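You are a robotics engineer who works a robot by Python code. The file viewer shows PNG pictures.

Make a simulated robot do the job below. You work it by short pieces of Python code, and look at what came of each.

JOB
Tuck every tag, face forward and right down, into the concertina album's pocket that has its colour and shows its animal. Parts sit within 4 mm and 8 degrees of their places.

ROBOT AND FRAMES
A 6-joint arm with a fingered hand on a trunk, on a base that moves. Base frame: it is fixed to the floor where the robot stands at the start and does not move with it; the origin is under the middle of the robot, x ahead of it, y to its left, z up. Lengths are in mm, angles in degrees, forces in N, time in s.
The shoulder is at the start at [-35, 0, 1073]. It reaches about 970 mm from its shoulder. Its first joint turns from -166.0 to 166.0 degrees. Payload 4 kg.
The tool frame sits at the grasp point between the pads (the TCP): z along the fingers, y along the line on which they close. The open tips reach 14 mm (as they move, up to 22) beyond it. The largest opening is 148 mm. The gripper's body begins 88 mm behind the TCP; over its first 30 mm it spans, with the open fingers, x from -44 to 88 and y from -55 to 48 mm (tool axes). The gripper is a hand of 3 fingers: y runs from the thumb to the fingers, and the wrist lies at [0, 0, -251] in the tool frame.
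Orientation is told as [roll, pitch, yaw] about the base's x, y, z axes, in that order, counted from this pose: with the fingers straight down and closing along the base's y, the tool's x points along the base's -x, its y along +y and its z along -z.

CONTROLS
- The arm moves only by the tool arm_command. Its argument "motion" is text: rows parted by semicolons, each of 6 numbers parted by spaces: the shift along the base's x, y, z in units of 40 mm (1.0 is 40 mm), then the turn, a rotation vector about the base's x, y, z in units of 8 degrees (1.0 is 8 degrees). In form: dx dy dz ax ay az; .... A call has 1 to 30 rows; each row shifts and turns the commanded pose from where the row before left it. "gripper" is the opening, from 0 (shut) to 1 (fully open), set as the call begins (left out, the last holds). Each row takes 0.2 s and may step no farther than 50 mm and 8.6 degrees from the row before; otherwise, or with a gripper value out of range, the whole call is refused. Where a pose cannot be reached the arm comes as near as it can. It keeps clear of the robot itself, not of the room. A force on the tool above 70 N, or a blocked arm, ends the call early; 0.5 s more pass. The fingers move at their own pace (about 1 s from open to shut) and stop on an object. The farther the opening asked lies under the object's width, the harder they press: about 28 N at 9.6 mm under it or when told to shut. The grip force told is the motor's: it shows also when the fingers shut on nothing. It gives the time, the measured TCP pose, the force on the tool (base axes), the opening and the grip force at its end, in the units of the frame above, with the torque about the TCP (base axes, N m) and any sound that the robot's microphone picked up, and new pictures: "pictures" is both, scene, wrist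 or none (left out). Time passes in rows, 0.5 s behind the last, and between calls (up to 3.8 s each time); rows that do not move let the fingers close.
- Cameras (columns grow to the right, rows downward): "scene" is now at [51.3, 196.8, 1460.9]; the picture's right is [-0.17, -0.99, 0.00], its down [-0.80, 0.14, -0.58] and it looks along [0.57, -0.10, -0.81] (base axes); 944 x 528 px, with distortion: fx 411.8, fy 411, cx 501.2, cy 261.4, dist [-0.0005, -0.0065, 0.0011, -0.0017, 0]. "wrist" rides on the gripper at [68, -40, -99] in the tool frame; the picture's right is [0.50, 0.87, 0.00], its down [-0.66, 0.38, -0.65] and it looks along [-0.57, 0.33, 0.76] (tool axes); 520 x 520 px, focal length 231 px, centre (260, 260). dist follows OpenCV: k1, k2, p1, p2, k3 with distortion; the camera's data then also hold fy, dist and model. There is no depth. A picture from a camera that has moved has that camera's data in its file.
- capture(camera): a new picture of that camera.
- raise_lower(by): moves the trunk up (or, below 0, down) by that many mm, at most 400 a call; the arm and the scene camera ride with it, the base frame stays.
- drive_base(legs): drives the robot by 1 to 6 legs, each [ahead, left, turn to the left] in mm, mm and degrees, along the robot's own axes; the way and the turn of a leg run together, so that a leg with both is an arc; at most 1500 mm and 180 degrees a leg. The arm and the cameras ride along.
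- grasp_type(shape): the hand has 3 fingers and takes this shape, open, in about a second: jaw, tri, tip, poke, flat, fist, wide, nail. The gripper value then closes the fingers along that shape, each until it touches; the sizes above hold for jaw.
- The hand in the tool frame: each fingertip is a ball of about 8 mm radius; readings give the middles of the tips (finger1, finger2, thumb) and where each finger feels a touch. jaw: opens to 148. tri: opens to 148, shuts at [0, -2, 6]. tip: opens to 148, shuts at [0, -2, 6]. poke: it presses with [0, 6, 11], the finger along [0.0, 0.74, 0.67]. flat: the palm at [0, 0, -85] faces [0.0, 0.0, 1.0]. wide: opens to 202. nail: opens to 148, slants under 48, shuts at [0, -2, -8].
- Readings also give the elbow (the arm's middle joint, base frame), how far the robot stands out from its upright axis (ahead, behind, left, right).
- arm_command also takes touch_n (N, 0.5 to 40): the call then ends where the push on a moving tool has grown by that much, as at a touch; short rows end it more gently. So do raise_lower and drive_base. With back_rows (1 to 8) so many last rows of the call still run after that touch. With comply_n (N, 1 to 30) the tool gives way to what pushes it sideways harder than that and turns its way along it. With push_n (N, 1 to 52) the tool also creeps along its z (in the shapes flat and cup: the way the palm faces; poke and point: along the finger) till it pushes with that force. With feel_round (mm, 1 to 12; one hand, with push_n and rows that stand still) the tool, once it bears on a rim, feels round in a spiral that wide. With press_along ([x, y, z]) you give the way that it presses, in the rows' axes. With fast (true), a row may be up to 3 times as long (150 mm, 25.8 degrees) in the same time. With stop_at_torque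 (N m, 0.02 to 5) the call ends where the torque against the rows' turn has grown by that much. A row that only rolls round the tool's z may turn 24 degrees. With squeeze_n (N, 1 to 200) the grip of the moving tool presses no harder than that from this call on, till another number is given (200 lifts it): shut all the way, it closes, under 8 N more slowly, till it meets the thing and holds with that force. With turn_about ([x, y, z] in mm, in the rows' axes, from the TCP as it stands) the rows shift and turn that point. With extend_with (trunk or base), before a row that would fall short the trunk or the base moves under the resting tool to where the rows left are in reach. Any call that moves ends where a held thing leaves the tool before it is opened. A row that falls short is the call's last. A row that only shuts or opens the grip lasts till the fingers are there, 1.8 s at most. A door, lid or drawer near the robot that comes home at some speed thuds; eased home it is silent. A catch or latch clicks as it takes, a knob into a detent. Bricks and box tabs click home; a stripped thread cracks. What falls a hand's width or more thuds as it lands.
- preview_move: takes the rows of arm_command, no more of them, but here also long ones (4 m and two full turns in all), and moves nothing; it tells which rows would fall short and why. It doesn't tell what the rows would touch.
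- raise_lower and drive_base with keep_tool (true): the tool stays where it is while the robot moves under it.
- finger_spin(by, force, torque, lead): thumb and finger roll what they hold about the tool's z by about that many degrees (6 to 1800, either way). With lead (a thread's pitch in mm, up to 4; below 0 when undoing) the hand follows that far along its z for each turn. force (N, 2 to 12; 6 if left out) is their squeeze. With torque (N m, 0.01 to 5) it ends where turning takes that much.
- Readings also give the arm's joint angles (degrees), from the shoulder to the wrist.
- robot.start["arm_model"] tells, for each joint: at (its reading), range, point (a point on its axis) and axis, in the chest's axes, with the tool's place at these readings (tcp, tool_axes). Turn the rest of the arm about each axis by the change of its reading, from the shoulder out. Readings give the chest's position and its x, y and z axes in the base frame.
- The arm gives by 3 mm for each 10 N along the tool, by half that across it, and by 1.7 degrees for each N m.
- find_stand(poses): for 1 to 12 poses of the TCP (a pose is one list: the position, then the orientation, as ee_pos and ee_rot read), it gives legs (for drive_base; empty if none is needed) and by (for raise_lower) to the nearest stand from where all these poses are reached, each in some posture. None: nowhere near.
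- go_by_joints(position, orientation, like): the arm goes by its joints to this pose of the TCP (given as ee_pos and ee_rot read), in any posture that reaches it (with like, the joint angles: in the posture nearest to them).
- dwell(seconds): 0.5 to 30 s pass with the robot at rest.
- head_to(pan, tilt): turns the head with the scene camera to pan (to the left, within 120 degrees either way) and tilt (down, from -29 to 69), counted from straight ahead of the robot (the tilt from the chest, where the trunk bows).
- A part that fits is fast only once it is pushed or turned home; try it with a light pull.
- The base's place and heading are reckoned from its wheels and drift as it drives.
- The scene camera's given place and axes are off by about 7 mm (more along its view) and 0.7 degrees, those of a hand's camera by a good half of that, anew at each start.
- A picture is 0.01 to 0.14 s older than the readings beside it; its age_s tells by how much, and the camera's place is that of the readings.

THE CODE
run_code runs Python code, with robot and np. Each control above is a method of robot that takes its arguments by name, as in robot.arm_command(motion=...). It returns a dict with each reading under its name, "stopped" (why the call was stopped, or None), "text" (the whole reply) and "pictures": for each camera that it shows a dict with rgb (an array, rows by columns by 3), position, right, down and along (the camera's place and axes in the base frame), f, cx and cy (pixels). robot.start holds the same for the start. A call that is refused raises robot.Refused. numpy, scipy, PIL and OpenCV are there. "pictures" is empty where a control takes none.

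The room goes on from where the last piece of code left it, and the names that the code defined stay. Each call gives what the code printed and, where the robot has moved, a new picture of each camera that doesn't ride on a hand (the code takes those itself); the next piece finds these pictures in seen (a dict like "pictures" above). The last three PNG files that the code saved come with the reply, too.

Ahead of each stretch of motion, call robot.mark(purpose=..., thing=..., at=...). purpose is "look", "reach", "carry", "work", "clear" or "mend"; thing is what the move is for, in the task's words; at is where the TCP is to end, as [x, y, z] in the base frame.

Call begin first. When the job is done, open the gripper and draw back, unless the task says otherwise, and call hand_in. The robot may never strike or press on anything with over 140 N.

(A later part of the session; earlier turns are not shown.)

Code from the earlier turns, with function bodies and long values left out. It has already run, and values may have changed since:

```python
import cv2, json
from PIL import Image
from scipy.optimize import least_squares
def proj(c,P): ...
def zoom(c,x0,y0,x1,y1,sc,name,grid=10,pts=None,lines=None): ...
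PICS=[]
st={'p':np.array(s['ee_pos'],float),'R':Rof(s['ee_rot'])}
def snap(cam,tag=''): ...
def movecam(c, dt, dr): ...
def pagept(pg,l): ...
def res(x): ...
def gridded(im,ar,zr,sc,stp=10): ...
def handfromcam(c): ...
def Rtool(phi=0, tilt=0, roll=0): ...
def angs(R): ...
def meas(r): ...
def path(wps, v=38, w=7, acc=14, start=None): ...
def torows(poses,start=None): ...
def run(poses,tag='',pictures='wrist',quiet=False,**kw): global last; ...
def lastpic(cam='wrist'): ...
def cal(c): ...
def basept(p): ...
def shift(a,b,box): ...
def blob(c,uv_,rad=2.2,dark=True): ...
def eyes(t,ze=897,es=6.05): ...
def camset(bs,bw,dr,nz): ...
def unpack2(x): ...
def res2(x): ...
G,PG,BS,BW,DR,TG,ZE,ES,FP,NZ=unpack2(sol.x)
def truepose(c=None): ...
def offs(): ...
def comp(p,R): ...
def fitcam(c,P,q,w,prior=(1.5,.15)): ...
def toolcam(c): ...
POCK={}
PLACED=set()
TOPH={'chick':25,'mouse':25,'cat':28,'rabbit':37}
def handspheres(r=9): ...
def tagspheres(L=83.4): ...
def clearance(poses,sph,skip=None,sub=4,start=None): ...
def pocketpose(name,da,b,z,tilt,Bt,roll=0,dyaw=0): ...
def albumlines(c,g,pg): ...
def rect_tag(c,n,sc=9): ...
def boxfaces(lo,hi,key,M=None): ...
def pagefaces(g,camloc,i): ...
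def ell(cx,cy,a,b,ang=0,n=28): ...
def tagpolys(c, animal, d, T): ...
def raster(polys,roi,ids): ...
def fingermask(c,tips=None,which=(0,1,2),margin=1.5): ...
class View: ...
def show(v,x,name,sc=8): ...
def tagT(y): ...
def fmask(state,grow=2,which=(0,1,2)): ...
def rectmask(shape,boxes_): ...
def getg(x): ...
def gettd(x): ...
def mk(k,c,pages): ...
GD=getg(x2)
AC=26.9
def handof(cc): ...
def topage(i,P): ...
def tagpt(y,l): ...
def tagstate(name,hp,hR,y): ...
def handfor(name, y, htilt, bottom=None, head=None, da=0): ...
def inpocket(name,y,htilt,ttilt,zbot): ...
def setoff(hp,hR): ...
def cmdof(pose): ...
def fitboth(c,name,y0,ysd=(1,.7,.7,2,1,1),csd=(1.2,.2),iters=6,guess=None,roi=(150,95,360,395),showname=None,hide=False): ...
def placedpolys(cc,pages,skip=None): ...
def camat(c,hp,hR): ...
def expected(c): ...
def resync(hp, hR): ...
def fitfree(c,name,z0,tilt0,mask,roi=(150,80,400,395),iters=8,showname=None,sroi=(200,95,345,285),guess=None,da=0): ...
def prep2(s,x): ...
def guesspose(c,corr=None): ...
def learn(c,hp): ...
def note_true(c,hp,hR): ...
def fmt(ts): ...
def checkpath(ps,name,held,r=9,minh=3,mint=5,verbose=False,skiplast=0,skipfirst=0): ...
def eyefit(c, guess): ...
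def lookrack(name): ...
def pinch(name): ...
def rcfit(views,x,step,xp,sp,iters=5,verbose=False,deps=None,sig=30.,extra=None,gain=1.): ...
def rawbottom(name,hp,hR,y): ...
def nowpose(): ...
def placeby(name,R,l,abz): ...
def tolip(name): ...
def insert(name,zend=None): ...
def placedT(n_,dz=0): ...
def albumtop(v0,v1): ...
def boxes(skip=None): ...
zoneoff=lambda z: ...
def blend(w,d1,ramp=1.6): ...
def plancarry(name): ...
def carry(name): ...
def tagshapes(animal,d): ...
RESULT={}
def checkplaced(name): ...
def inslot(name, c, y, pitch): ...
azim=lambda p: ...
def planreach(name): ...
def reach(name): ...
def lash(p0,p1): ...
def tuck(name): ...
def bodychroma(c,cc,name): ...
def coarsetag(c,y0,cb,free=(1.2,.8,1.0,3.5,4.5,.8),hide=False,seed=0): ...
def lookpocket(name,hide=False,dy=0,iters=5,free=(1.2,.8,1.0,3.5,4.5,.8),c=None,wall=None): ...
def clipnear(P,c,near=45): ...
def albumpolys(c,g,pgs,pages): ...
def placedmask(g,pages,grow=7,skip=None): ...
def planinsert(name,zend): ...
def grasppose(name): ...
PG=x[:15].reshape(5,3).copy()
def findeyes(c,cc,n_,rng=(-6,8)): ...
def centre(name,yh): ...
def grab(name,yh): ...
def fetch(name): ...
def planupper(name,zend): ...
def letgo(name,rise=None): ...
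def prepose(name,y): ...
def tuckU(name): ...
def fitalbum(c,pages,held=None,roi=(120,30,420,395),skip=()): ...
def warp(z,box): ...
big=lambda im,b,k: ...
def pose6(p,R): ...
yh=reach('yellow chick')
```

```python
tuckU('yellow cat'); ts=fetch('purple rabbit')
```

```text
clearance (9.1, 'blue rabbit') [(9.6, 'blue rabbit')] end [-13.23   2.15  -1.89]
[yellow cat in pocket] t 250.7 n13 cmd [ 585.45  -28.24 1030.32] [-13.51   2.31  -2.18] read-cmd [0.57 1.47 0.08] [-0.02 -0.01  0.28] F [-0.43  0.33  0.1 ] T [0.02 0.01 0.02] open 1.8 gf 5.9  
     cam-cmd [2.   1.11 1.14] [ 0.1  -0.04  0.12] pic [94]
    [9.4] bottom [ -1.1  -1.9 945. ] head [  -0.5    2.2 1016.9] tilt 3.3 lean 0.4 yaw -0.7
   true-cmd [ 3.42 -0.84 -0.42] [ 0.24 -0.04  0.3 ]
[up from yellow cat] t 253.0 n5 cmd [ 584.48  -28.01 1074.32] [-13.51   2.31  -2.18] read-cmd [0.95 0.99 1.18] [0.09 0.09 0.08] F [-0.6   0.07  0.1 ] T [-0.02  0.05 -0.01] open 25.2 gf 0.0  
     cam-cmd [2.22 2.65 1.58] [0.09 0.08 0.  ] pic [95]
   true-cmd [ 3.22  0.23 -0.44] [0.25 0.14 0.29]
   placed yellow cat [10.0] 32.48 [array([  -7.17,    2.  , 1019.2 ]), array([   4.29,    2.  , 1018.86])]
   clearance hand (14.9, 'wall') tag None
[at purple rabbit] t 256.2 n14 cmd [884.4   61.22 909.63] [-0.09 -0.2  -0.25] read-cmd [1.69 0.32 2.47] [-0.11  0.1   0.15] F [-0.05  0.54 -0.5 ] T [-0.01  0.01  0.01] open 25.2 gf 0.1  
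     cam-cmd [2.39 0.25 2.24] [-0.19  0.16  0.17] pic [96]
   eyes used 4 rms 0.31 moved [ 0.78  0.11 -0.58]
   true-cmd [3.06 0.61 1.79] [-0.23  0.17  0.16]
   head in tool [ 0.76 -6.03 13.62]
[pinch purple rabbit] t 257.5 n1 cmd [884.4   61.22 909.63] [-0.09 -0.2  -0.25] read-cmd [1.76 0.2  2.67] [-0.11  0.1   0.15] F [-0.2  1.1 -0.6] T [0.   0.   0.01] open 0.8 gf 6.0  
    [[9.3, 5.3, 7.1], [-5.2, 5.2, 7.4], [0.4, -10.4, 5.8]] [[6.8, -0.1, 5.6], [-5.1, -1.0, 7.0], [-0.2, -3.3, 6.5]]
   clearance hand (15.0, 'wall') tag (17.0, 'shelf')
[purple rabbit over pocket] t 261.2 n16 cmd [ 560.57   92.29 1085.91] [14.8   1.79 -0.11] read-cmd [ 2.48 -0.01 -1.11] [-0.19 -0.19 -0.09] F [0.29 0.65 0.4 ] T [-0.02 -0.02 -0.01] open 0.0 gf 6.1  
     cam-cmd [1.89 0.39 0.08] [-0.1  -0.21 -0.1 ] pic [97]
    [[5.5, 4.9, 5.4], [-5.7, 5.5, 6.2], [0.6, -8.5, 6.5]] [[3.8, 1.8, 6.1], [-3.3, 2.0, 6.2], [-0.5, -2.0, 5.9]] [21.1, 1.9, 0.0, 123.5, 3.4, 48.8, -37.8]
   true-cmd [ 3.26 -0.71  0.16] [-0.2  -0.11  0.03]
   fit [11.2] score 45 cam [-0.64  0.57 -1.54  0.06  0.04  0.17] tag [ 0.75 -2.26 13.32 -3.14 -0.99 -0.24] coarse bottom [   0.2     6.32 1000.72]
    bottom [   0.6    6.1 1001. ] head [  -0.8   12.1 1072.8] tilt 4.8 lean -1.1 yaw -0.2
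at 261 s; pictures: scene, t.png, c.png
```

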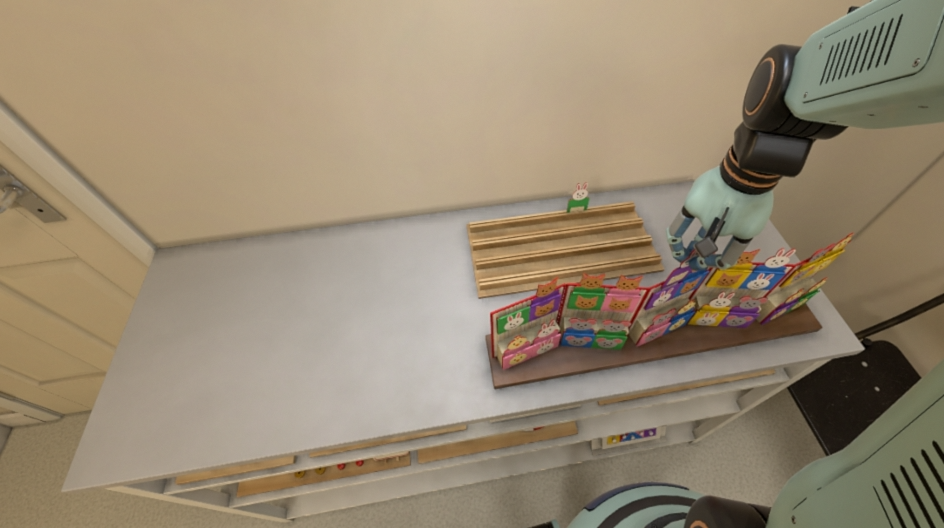

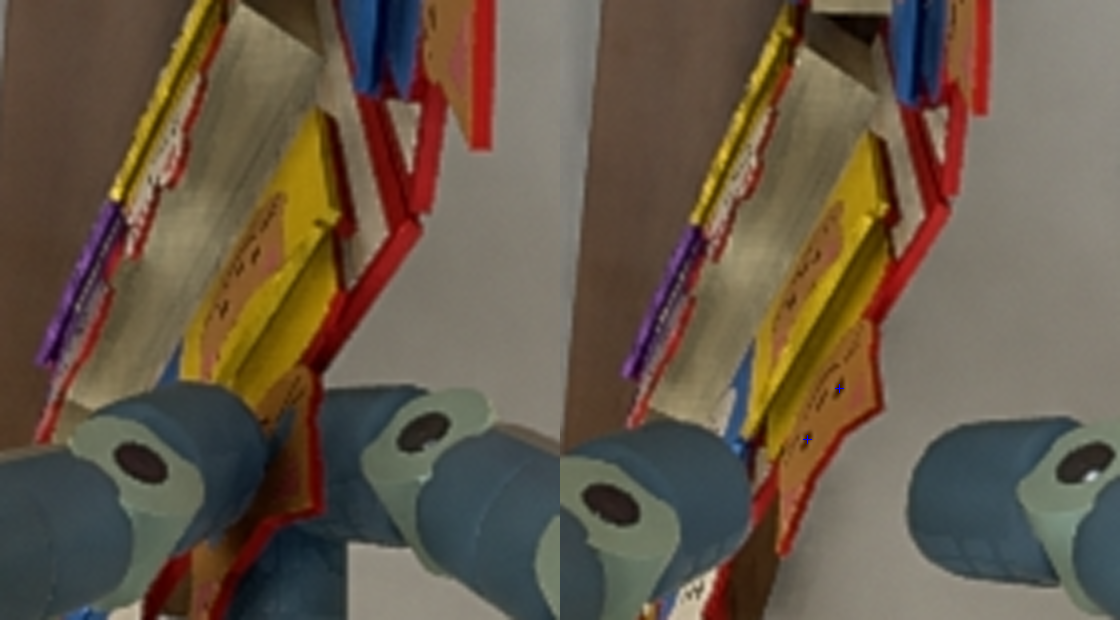

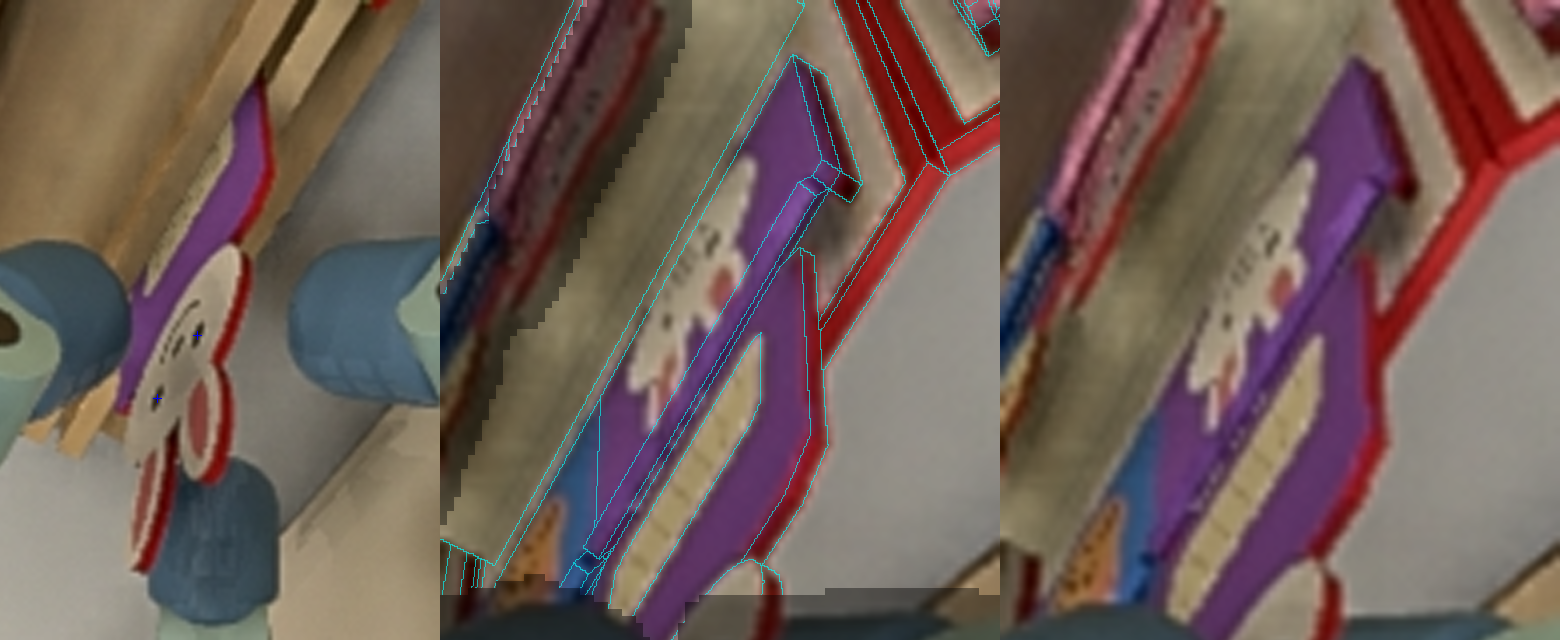

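```python
tuckU('purple rabbit'); ts=fetch('green rabbit')
```

```text
clearance (8.1, 'blue cat') [(7.9, 'blue cat')] end [14.57  1.68  0.85]
[purple rabbit in pocket] t 264.2 n13 cmd [ 570.73   93.98 1029.64] [14.77  1.79  0.82] read-cmd [ 1.3  -0.84  0.46] [-0.09  0.11 -0.22] F [-0.07  0.12  0.8 ] T [0.02 0.02 0.03] open 0.0 gf 5.5  
     cam-cmd [ 0.74 -0.71  0.72] [-0.2   0.31 -0.33] pic [98]
    [11.3] bottom [  1.1  -3.8 945.3] head [   0.7    2.7 1017. ] tilt 5.2 lean -0.3 yaw -0.2
   true-cmd [ 2.59 -1.62  0.72] [-0.18  0.23 -0.16]
[up from purple rabbit] t 266.6 n6 cmd [ 569.76   93.73 1082.64] [14.77  1.79  0.82] read-cmd [-0.02  0.48 -0.54] [-0.19  0.21 -0.32] F [-1.25  0.36  0.3 ] T [-0.   -0.05  0.01] open 23.5 gf 0.1  
     cam-cmd [1.51 0.45 1.27] [-0.16  0.15 -0.32] pic [99]
   true-cmd [ 2.45 -0.75 -0.07] [-0.17  0.32 -0.21]
   placed purple rabbit [11.7] 49.41 [array([  -4.93,    2.  , 1019.13]), array([   7.17,    2.  , 1018.89])]
   clearance hand (16.4, 'wall') tag None
[at green rabbit] t 269.7 n14 cmd [883.7  133.56 908.93] [ 0.34 -0.36  0.12] read-cmd [0.23 0.28 2.57] [0.26 0.16 0.28] F [-0.07 -0.6  -0.7 ] T [ 0.03 -0.01  0.02] open 23.4 gf 0.1  
     cam-cmd [-0.12  1.31  3.14] [0.21 0.09 0.25] pic [100]
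   eyes used 2 rms 0.24 moved [1.07 1.02 0.54]
   true-cmd [1.44 2.08 3.41] [0.23 0.11 0.25]
   head in tool [-0.9  -3.71 14.54]
[centre on green rabbit] t 270.2 n1 cmd [884.68 133.59 906.18] [ 0.34 -0.36  0.12] read-cmd [ 1.59 -1.05  2.72] [0.26 0.26 0.28] F [-0.52 -0.37  0.3 ] T [ 0.01 -0.   -0.02] open 23.4 gf 0.0  
     cam-cmd [1.48 1.57 1.85] [0.3  0.18 0.34] pic [101]
   eyes used 2 rms 0.13 moved [1.19 1.02 0.23]
   true-cmd [3.03 1.56 2.52] [0.31 0.21 0.35]
   head in tool [-0.36 -6.31 10.91]
[pinch green rabbit] t 271.5 n1 cmd [884.68 133.59 906.18] [ 0.34 -0.36  0.12] read-cmd [ 1.08 -1.    2.72] [0.26 0.26 0.28] F [-0.67  0.19  0.  ] T [-0.02 -0.01 -0.02] open 0.0 gf 6.2  
    [[7.4, 5.4, 6.4], [-7.4, 5.3, 6.2], [0.1, -8.7, 7.8]] [[5.0, 1.4, 6.2], [-5.2, 0.1, 6.1], [-0.8, -3.8, 7.5]]
   clearance hand (14.5, 'wall') tag (13.6, 'shelf')
[green rabbit over pocket] t 275.5 n18 cmd [ 558.1   343.22 1083.25] [14.22  1.72 -0.29] read-cmd [ 1.92  1.15 -0.75] [-0.02 -0.12  0.19] F [-0.1   0.03  0.1 ] T [ 0.02  0.   -0.01] open 0.0 gf 5.1  
     cam-cmd [ 1.94  0.66 -0.26] [-0.03 -0.15 -0.01] pic [102]
    [[7.4, 5.4, 6.4], [-6.3, 5.3, 5.3], [-0.1, -7.7, 7.6]] [[3.2, 0.8, 6.3], [-3.3, 2.1, 5.7], [0.3, -1.9, 7.2]] [-20.7, 1.7, 0.0, 124.3, -2.8, 47.9, 8.3]
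   true-cmd [ 2.34 -0.03 -1.32] [-0.16 -0.14  0.22]
   fit [13.8] score 41 cam [-0.79 -0.73 -0.46  0.2   0.01  0.18] tag [ 0.41 -2.69 10.08 -2.53  0.31 -0.45] coarse bottom [ -1.39   7.98 999.17]
    bottom [  -2.4    8.2 1000. ] head [  -2.2   13.4 1071.8] tilt 4.1 lean 0.2 yaw -0.0
at 276 s; pictures: scene, t.png, c.png
```

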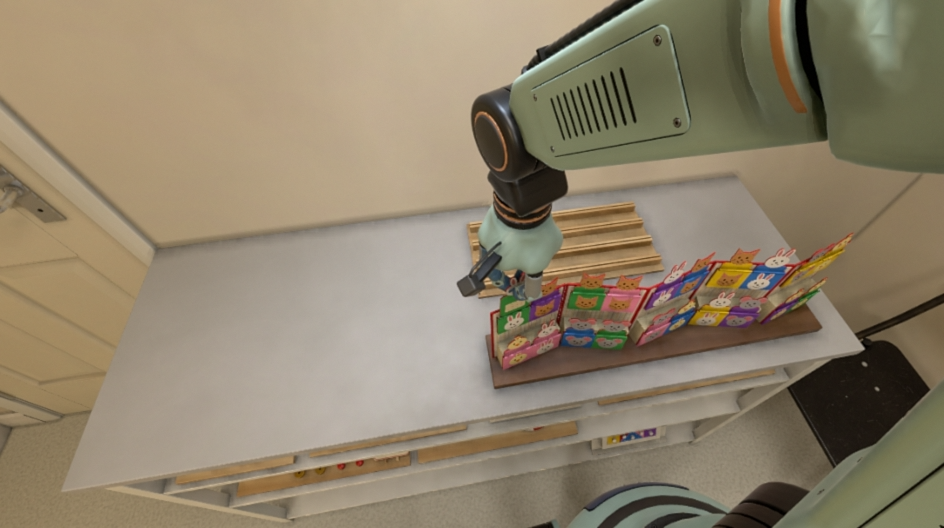

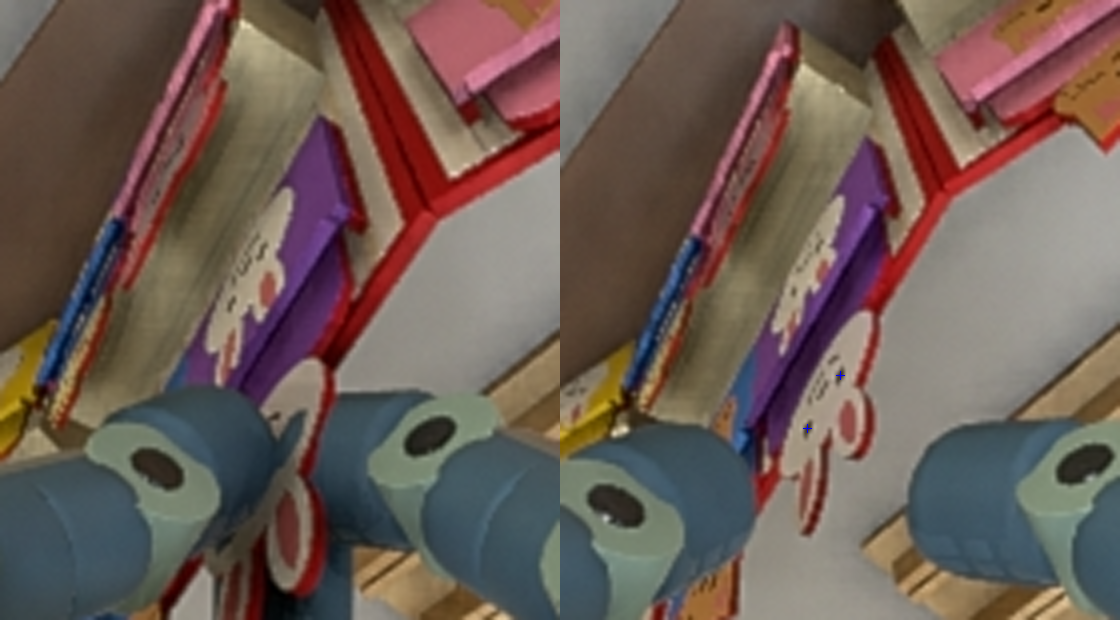

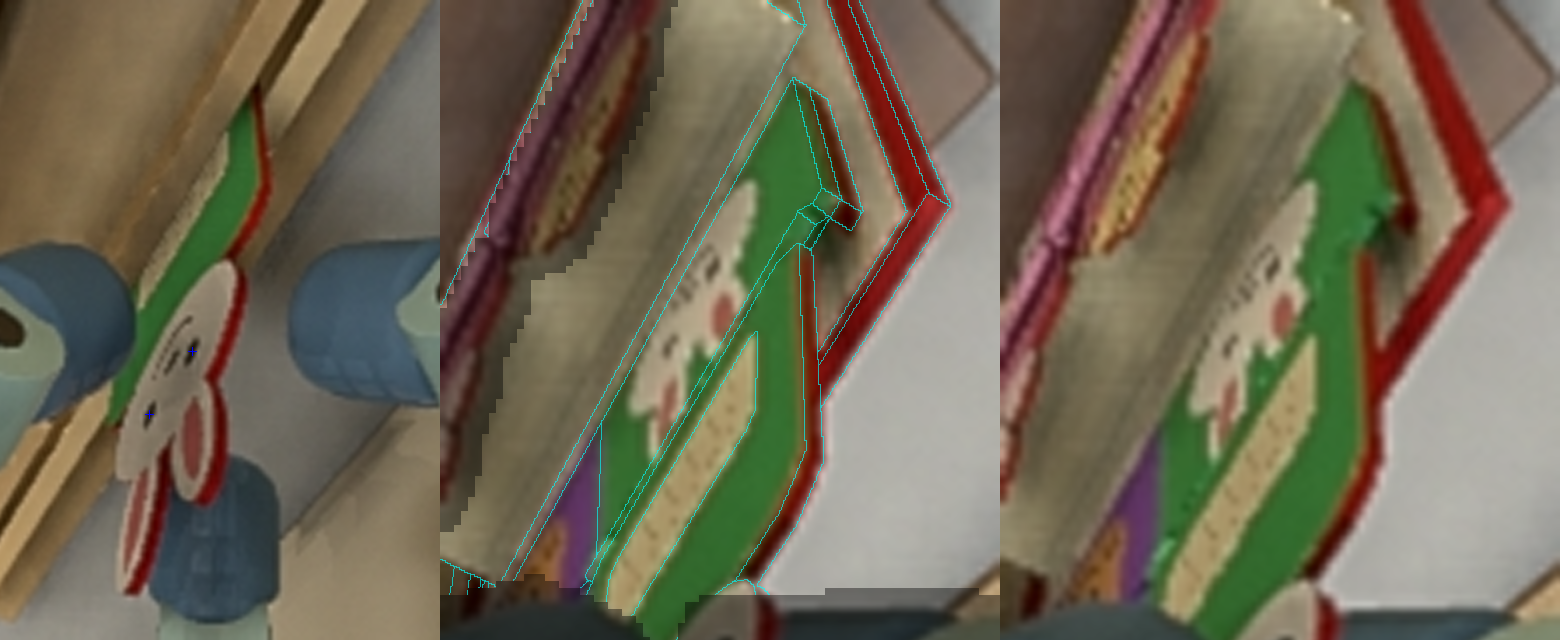

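```python
tuckU('green rabbit')
s3=snap('scene'); Image.fromarray(zoom(s3,480,220,870,390,5,None,grid=0)).save('b.png')
for n,E in RESULT.items(): print(n,POCK[n],np.mean(E,0) if len(E) else None)
```

```text
clearance (8.0, 'purple cat') [(8.4, 'purple cat')] end [14.06  1.57 -0.07]
[green rabbit in pocket] t 278.7 n14 cmd [ 569.82  343.93 1027.91] [14.22  1.72 -0.29] read-cmd [0.51 1.96 0.79] [-0.02 -0.12  0.19] F [-0.23  0.27  1.1 ] T [-0.02  0.04  0.02] open 0.0 gf 6.3  
     cam-cmd [ 1.27  1.85 -0.15] [ 0.01 -0.04  0.07] pic [103]
    [13.3] bottom [ -0.6  -2.9 945.7] head [  -0.2    2.3 1017.5] tilt 4.1 lean 0.3 yaw -0.1
   true-cmd [ 1.83  0.18 -0.36] [-0.03 -0.1   0.25]
[up from green rabbit] t 281.1 n6 cmd [ 568.85  343.68 1080.91] [14.22  1.72 -0.29] read-cmd [0.04 1.17 1.09] [-0.01  0.08  0.19] F [-0.37 -0.21  0.2 ] T [-0.01 -0.01 -0.01] open 24.5 gf 0.2  
     cam-cmd [0.57 0.94 1.37] [-0.02  0.01  0.01] pic [104]
   true-cmd [ 0.72  0.   -0.24] [-0.2   0.04  0.33]
   placed green rabbit [13.0] 37.36 [array([  -6.3 ,    2.  , 1018.78]), array([   5.71,    2.  , 1018.72])]
blue mouse (1, 'l', -1) [ -0.35   2.   917.53]
green mouse (1, 'l', 1) [  0.78   2.   918.52]
yellow rabbit (3, 'l', -1) [  1.75   2.   917.07]
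purple mouse (3, 'l', 1) [ -0.77   2.   919.86]
pink mouse (2, 'l', -1) [  1.09   2.   919.68]
blue chick (2, 'l', 1) [ -0.44   2.   918.98]
purple chick (4, 'l', -1) [ -0.49   2.   919.09]
green chick (4, 'l', 1) [  2.54   2.   917.63]
yellow mouse (4, 'u', -1) [   1.78    2.   1010.41]
purple cat (0, 'u', 1) [   2.86    2.   1011.71]
green cat (1, 'u', -1) [   2.72    2.   1010.73]
pink cat (1, 'u', 1) [   2.99    2.   1011.44]
blue cat (2, 'u', 1) [   0.68    2.   1018.48]
yellow chick (4, 'u', 1) [  -1.43    2.   1017.69]
blue rabbit (3, 'u', 1) [   3.09    2.   1009.68]
yellow cat (3, 'u', -1) [  -1.44    2.   1019.03]
purple rabbit (2, 'u', -1) [   1.12    2.   1019.01]
green rabbit (0, 'u', -1) [  -0.29    2.   1018.75]
at 281 s; pictures: scene, t.png, b.png
```

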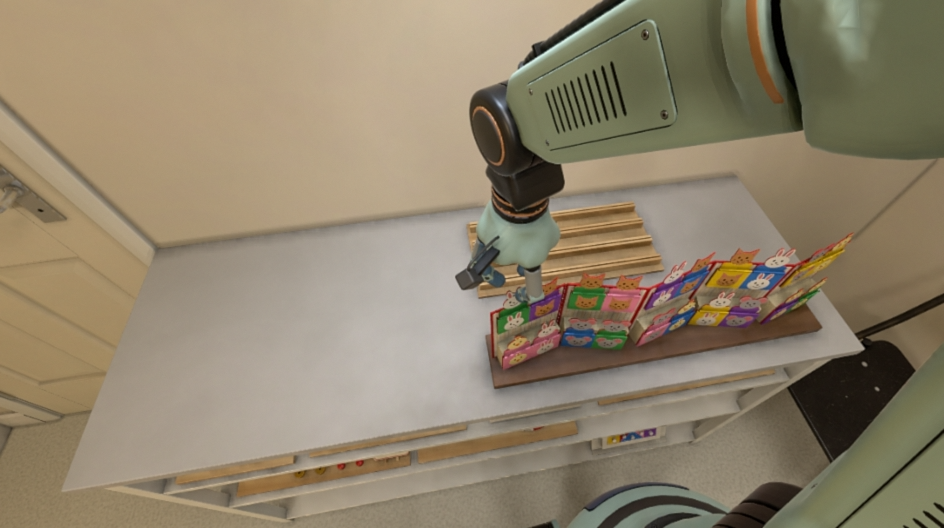

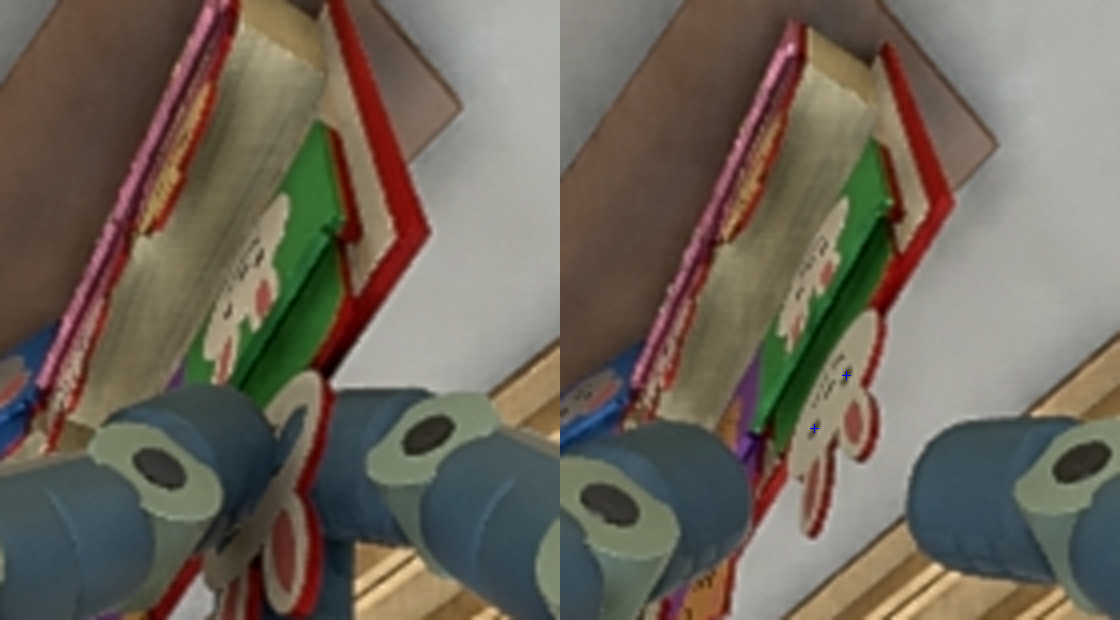

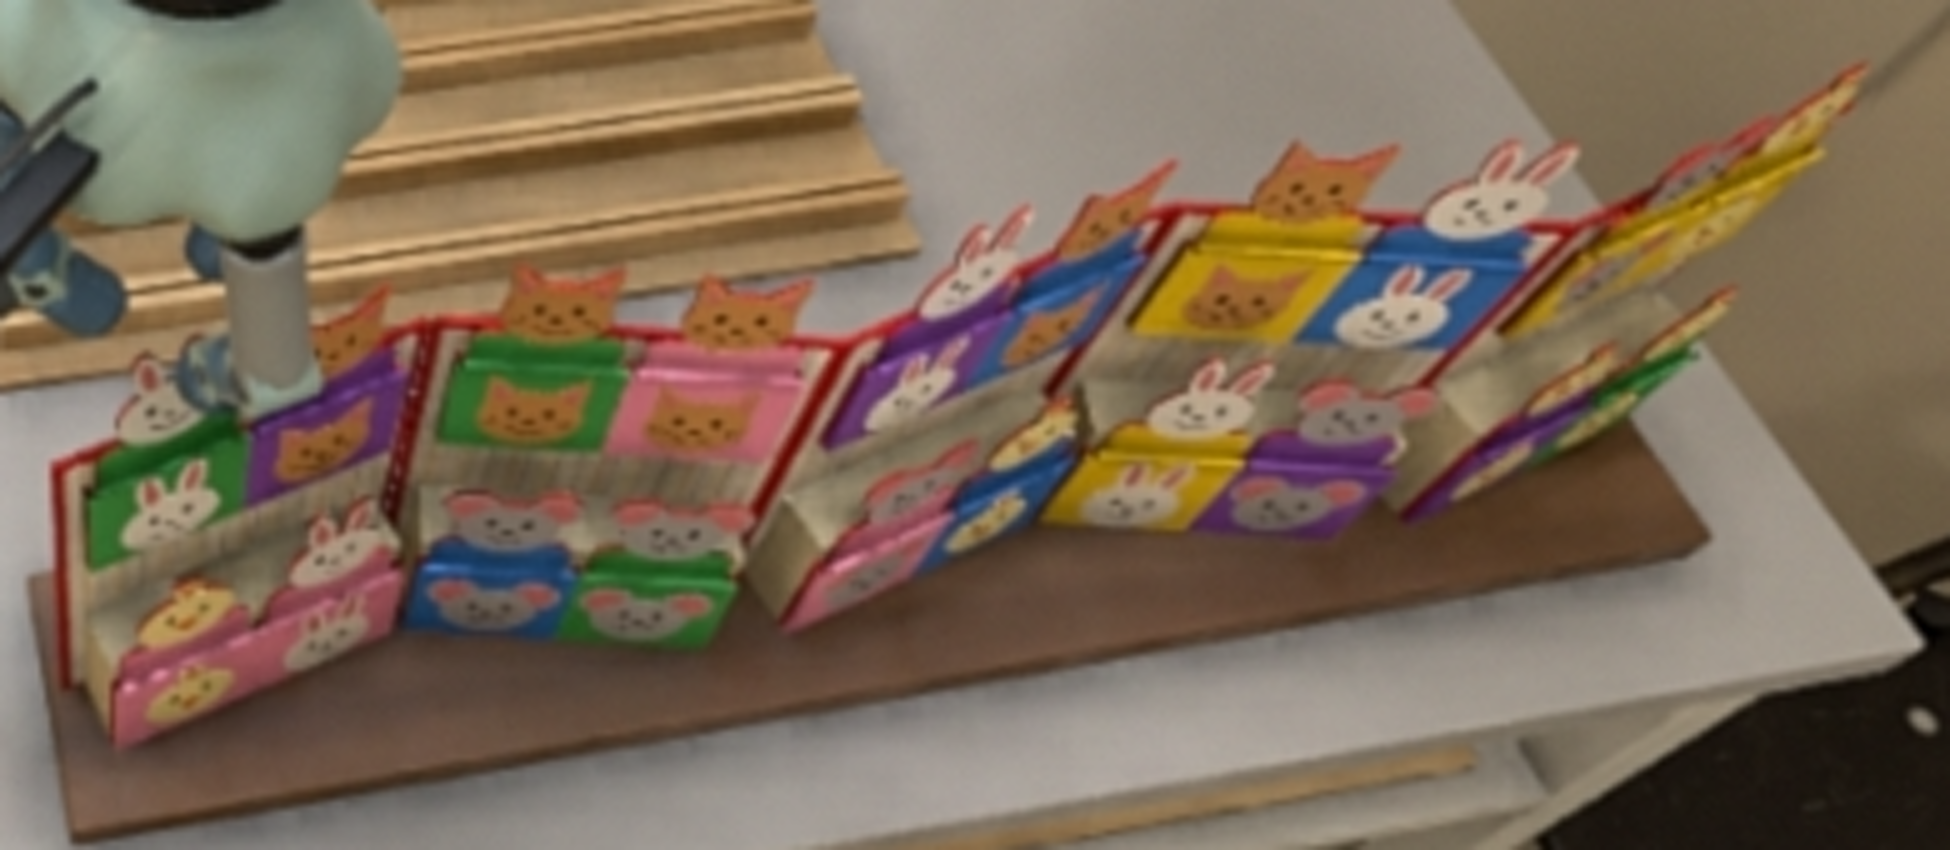

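```python
hp,hR=nowpose(); w=[(hp+[-2,6,40],hR),(np.array([545,420,1175.]),Rtool(5,2))]
ps=path([cmdof(q) for q in w],v=36,acc=11)
print(min(clearance([(a+st['dp'],b) for a,b in ps],handspheres(40),start=(hp,hR))),robot.preview_move(motion=torows(ps))['text'][:120])
assert robot.preview_move(motion=torows(ps))['text'].startswith('every row')
robot.mark(purpose='clear',thing='concertina album',at=basept(w[-1][0]))
r=run(ps,'clear',gripper=1.0,pictures='both',quiet=True)
ss=[snap('scene') for _ in range(6)]; s4=dict(ss[0]); s4['rgb']=np.mean([x['rgb'].astype(float) for x in ss],0).round().astype(np.uint8)
Image.fromarray(zoom(s4,480,220,870,390,5,None,grid=0)).save('b.png')
Image.fromarray(zoom(lastpic(),0,0,520,520,2,None,grid=0)).save('a.png')
```

```text
(25.1, 'green rabbit') every row is in reach
fingertips at the last pose, as now bent (base frame): [[411.0, 575.0, 1170.0], [425.0, 542.0, 117
[clear] t 282.8 n7 cmd [ 544.28  420.   1175.24] [ 5.2   2.01 -0.34] read-cmd [1.03 0.8  1.56] [ 0.12  0.19 -0.16] F [ 0.59 -0.48 -0.2 ] T [0.   0.01 0.01] open 146.5 gf 0.1  
     cam-cmd [1.35 0.61 1.23] [ 0.    0.05 -0.31] pic [107]
at 283 s; pictures: scene, b.png, a.png
```

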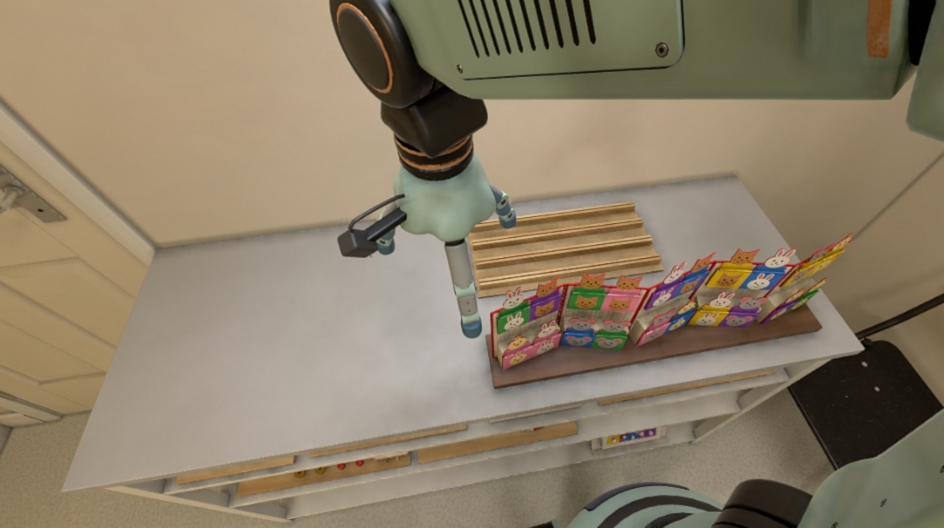

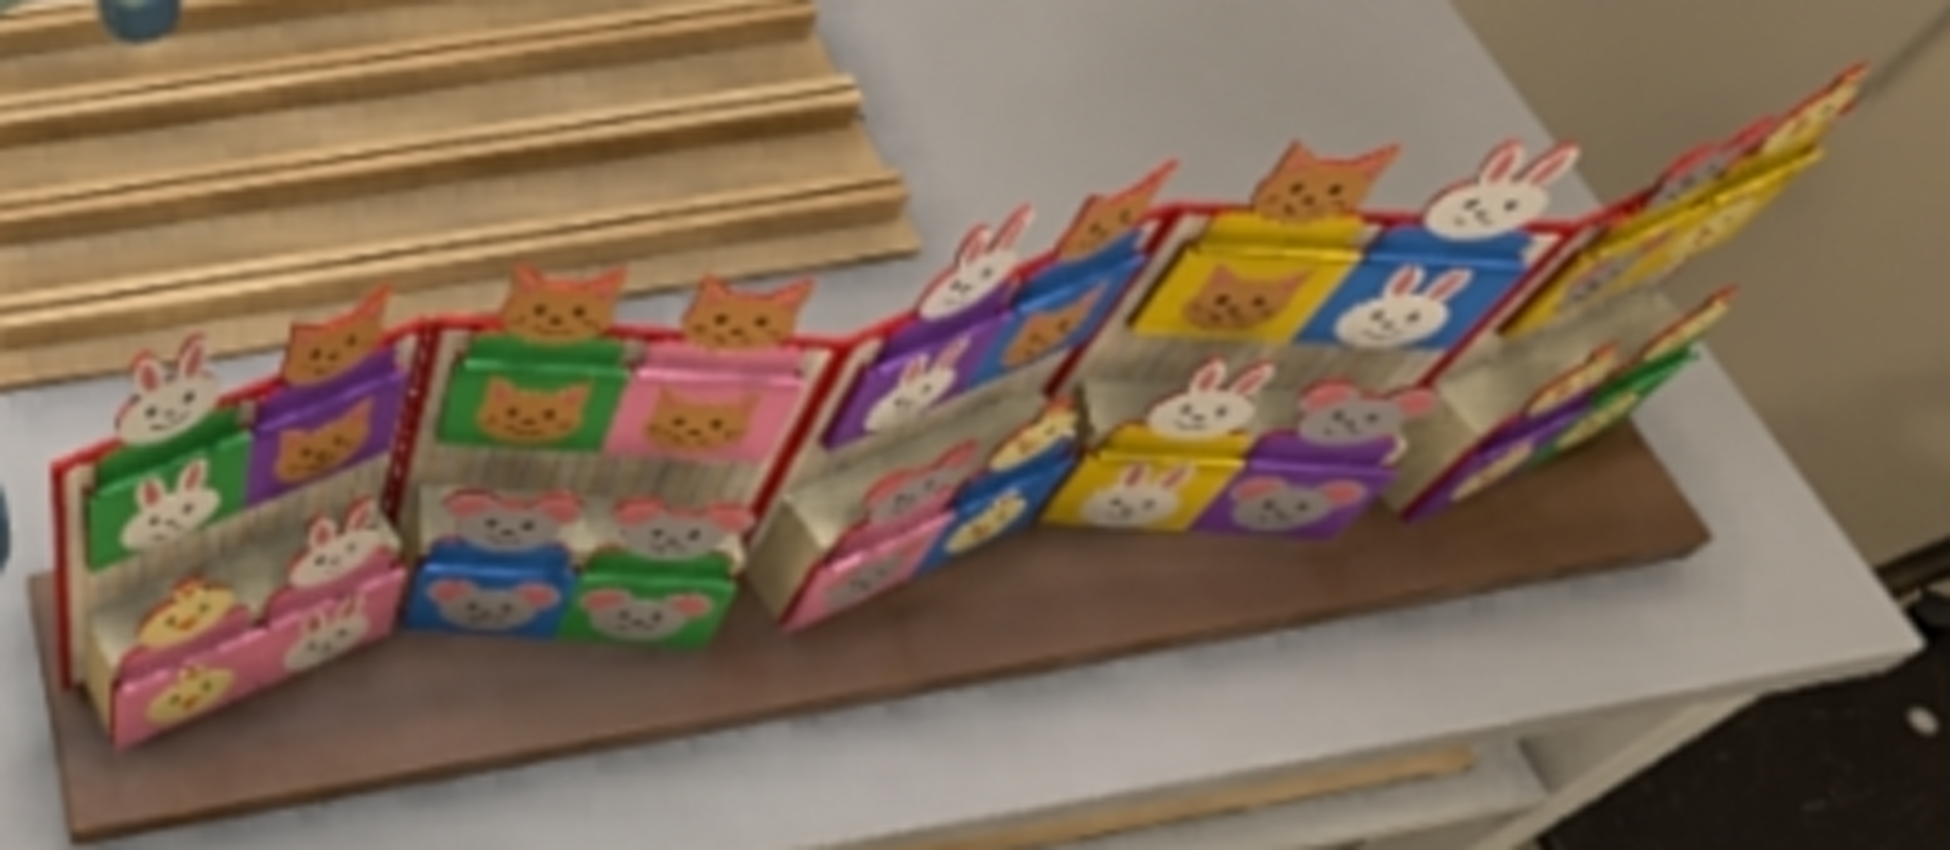

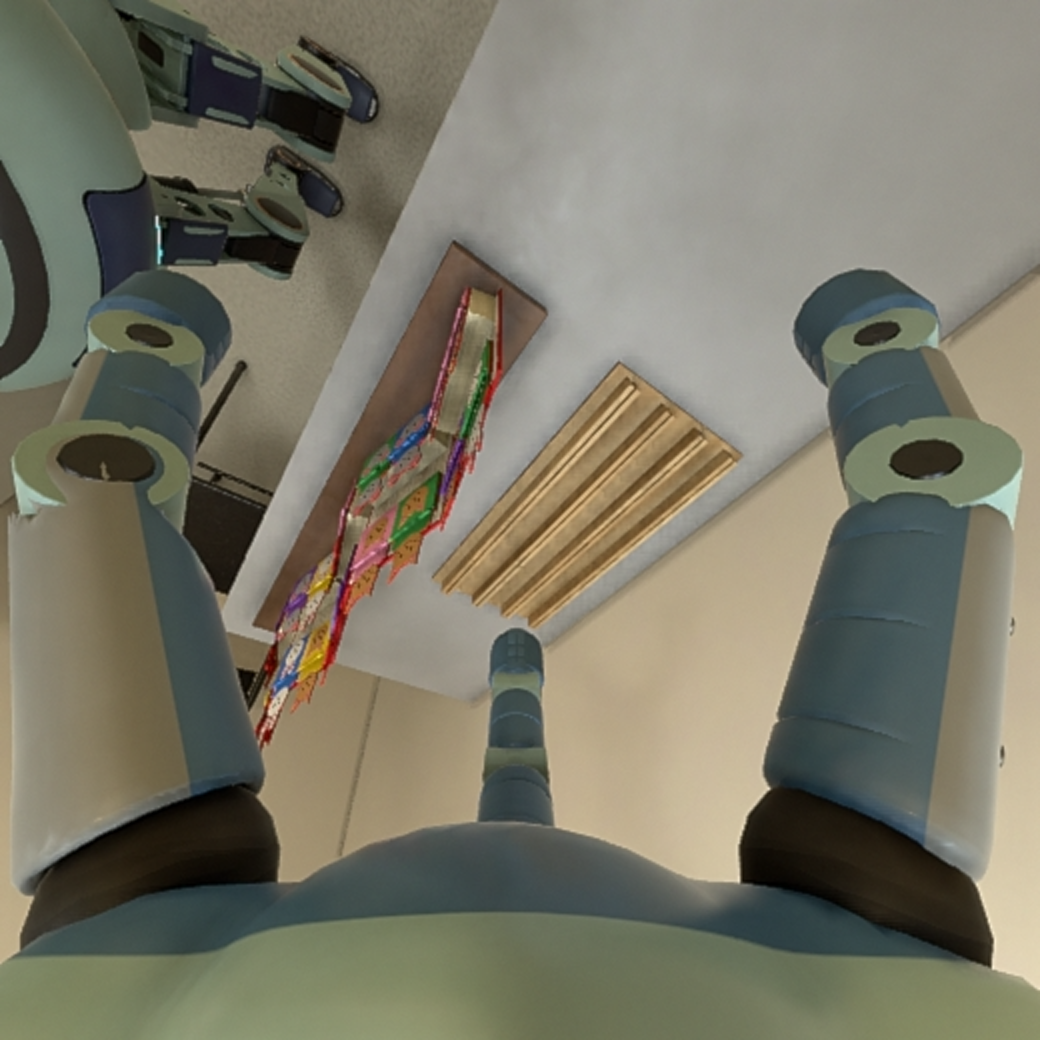

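```python
cs=cal(s4); fn=lambda x:albumpolys(movecam(cs,x[:3],x[3:6]),GD,PG,[0,1,2,3,4])
# scene camera from the page-top corners
def px(x,y): return np.array([480+(x+.5)/5-.5,220+(y+.5)/5-.5])
obs=[px(54,466),px(428,320),px(845,346),px(1165,209),px(1577,226)]
P=[pagept(PG[0],[-63.7,-1.3,1003.2])]+[(pagept(PG[i],[63.7,-1.3,1003.2])+pagept(PG[i+1],[-63.7,-1.3,1003.2]))/2 for i in range(4)]
P=np.array(P); obs=np.array(obs); print((proj(cs,P)-obs).round(1).tolist())
x=least_squares(lambda x:np.r_[((proj(movecam(cs,x[:3],x[3:]),P)-obs)/.4).ravel(),x[:3]/3,x[3:]/.3],np.zeros(6)).x; c2=movecam(cs,x[:3],x[3:]); print(x,(proj(c2,P)-obs).round(1).tolist())
mid={'green rabbit':(165,398),'purple cat':(333,348),'green cat':(557.5,308.5),'pink cat':(742.5,319.5),'purple rabbit':(973,278),'blue cat':(1105,226),'yellow cat':(1317.5,189),'blue rabbit':(1496,204.5),
 'blue mouse':(506,526),'green mouse':(675,536),'yellow rabbit':(1205,409),'purple mouse':(1355,416),'pink mouse':(917,490),'blue chick':(1036,437)}
for n,m in mid.items():
    w=[c for c in PICS if c['tag']=='up from '+n and c['cam']=='wrist'][-1]; i,k,sd=POCK[n]; b0=GD['bb'] if k=='l' else 0
    if 'true' not in w: continue
    cw=camat(w,*w['true']); e=np.mean(RESULT[n],0); Xw=pagept(PG[i],[sd*AC+e[0],b0+e[1],e[2]]); qw=proj(cw,Xw)[0]
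    X=least_squares(lambda X:np.r_[(proj(cw,X)[0]-qw)/.3,(proj(c2,X)[0]-px(*m))/.4],Xw).x
    print(n,k,'eye mid in pocket frame',(topage(i,X)-[sd*AC,b0,0]).round(1),'res',(proj(c2,X)[0]-px(*m)).round(1))
```

```text
[[-0.3, -0.1], [0.7, -0.5], [0.7, -1.2], [2.2, -1.0], [0.5, -0.2]]
[ 1.01 -0.2  -3.18  0.08 -0.07 -0.  ] [[-0.4, 0.4], [0.2, 0.1], [-0.1, -0.6], [1.2, -0.3], [-0.8, 0.5]]
green rabbit u eye mid in pocket frame [  -3.2    3.8 1026.2] res [-0.5  0.8]
purple cat u eye mid in pocket frame [  -0.1    3.9 1018.9] res [ 0. -0.]
green cat u eye mid in pocket frame [  -2.     4.7 1021.4] res [-0.5  0.4]
pink cat u eye mid in pocket frame [  -0.4    4.  1019.4] res [-1.1  0.6]
purple rabbit u eye mid in pocket frame [  -1.2    3.5 1024.8] res [-0.3 -0.2]
blue cat u eye mid in pocket frame [   1.1    1.8 1017.6] res [-0.1 -0.1]
yellow cat u eye mid in pocket frame [  -2.7    3.  1022.3] res [-1.3 -0.2]
blue rabbit u eye mid in pocket frame [  -2.5    5.4 1023.3] res [-1.4 -0.6]
blue mouse l eye mid in pocket frame [ -2.7   4.7 923.7] res [ 0.1 -0.3]
green mouse l eye mid in pocket frame [  1.6   1.1 916.5] res [ 0.1 -0.2]
yellow rabbit l eye mid in pocket frame [ -2.4   6.5 928. ] res [0. 0.]
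purple mouse l eye mid in pocket frame [ -2.7   3.9 924.7] res [0.1 0.1]
pink mouse l eye mid in pocket frame [ -1.4   4.8 926.3] res [-0.   0.5]
blue chick l eye mid in pocket frame [ -1.2   2.9 921.1] res [-0.   0.3]
at 283 s; pictures: none, as the robot has not moved
```

```python
for n,E in RESULT.items():
    w=[c for c in PICS if c['tag']=='up from '+n and c['cam']=='wrist'][-1]; i,k,sd=POCK[n]; b0=GD['bb'] if k=='l' else 0
    if 'true' not in w or len(E)<2: continue
    C=topage(i,camat(w,*w['true'])['position'])-[sd*AC,b0,0]; e=np.mean(E,0); f_=2*ES/np.linalg.norm(E[0]-E[1])
    print(n,k,'by eye spacing',(C+(e-C)*f_).round(1))
def pm(c,pages):
    m=np.zeros(c['rgb'].shape[:2],np.uint8)
    for n in PLACED:
        i,k,sd=POCK[n]; b0,z0=(0,1015) if k=='u' else (22,916)
        q=proj(c,np.array([pagept(PG[i],[sd*AC+a,b0+b,z0+z]) for a in (-25,25) for b in (0,5) for z in (-22,TOPH[n.split()[1]])]))
        cv2.fillConvexPoly(m,cv2.convexHull(q.round().astype(np.int32)),1)
    return m>0
out=[]; CS={}
for i in range(4):
    q=proj(c2,np.array([pagept(PG[i],[a,b,z]) for a in (-70,70) for b in (0,30) for z in (835,1040)])); roi=tuple(int(t) for t in (*q.min(0),*q.max(0)))
    pages=[j for j in (i-1,i,i+1) if 0<=j<5]; fn=lambda x:albumpolys(movecam(c2,x[:3],x[3:6]),GD,PG,pages)
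    v=View(s4,roi,fn,~pm(c2,pages)); x,_,er=rcfit([v],np.zeros(6),np.array([.6,.6,1.5,.05,.05,.15]),np.zeros(6),np.r_[3,3,3,.1,.1,.3],iters=6); CS[i]=movecam(c2,x[:3],x[3:]); print(i,er,x)
    pts=[]
    for n in PLACED:
        j,k,sd=POCK[n]
        if j==i: pts+=list(proj(CS[i],np.array([pagept(PG[i],[sd*AC+a,(2.7 if k=='u' else GD['bb']+2.7),(1018.3 if k=='u' else 919.3)]) for a in (-ES,ES)])))
    im=zoom(s4,*roi,8,None,grid=0,pts=pts); out.append(np.pad(im,((0,1100-im.shape[0]),(0,0),(0,0))))
Image.fromarray(np.hstack(out[:2])).save('a.png'); Image.fromarray(np.hstack(out[2:])).save('b.png')
```

```text
blue mouse l by eye spacing [ -1.7   3.6 921.2]
green mouse l by eye spacing [ -0.1   2.9 920.6]
yellow rabbit l by eye spacing [ -1.3   5.3 925.1]
purple mouse l by eye spacing [ -1.2   2.4 921. ]
pink mouse l by eye spacing [ -0.3   3.6 923.4]
blue chick l by eye spacing [ -1.5   3.3 921.8]
purple chick l by eye spacing [ -1.6   3.2 921.9]
green chick l by eye spacing [  1.6   3.  919.9]
yellow mouse u by eye spacing [  -0.7    3.6 1016.2]
purple cat u by eye spacing [  -1.8    4.9 1022.8]
green cat u by eye spacing [  -0.4    3.8 1017.6]
pink cat u by eye spacing [  -2.     4.9 1022.3]
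blue cat u by eye spacing [   2.8    0.7 1013.7]
yellow chick u by eye spacing [  -1.2    1.9 1017.3]
blue rabbit u by eye spacing [  -0.1    3.7 1017. ]
yellow cat u by eye spacing [   1.7    0.2 1012.4]
purple rabbit u by eye spacing [   0.5    2.4 1020.6]
green rabbit u by eye spacing [  -0.5    2.1 1019.1]
0 [12.0] [-0.68 -1.3   1.99 -0.18  0.07 -0.07]
1 [11.9] [ 0.07  0.99  5.09 -0.01  0.05 -0.04]
2 [13.2] [-1.73 -1.39  0.43 -0.1   0.08  0.16]
3 [13.3] [ 1.01 -1.23  1.99 -0.2  -0.06 -0.04]
at 283 s; pictures: a.png
```

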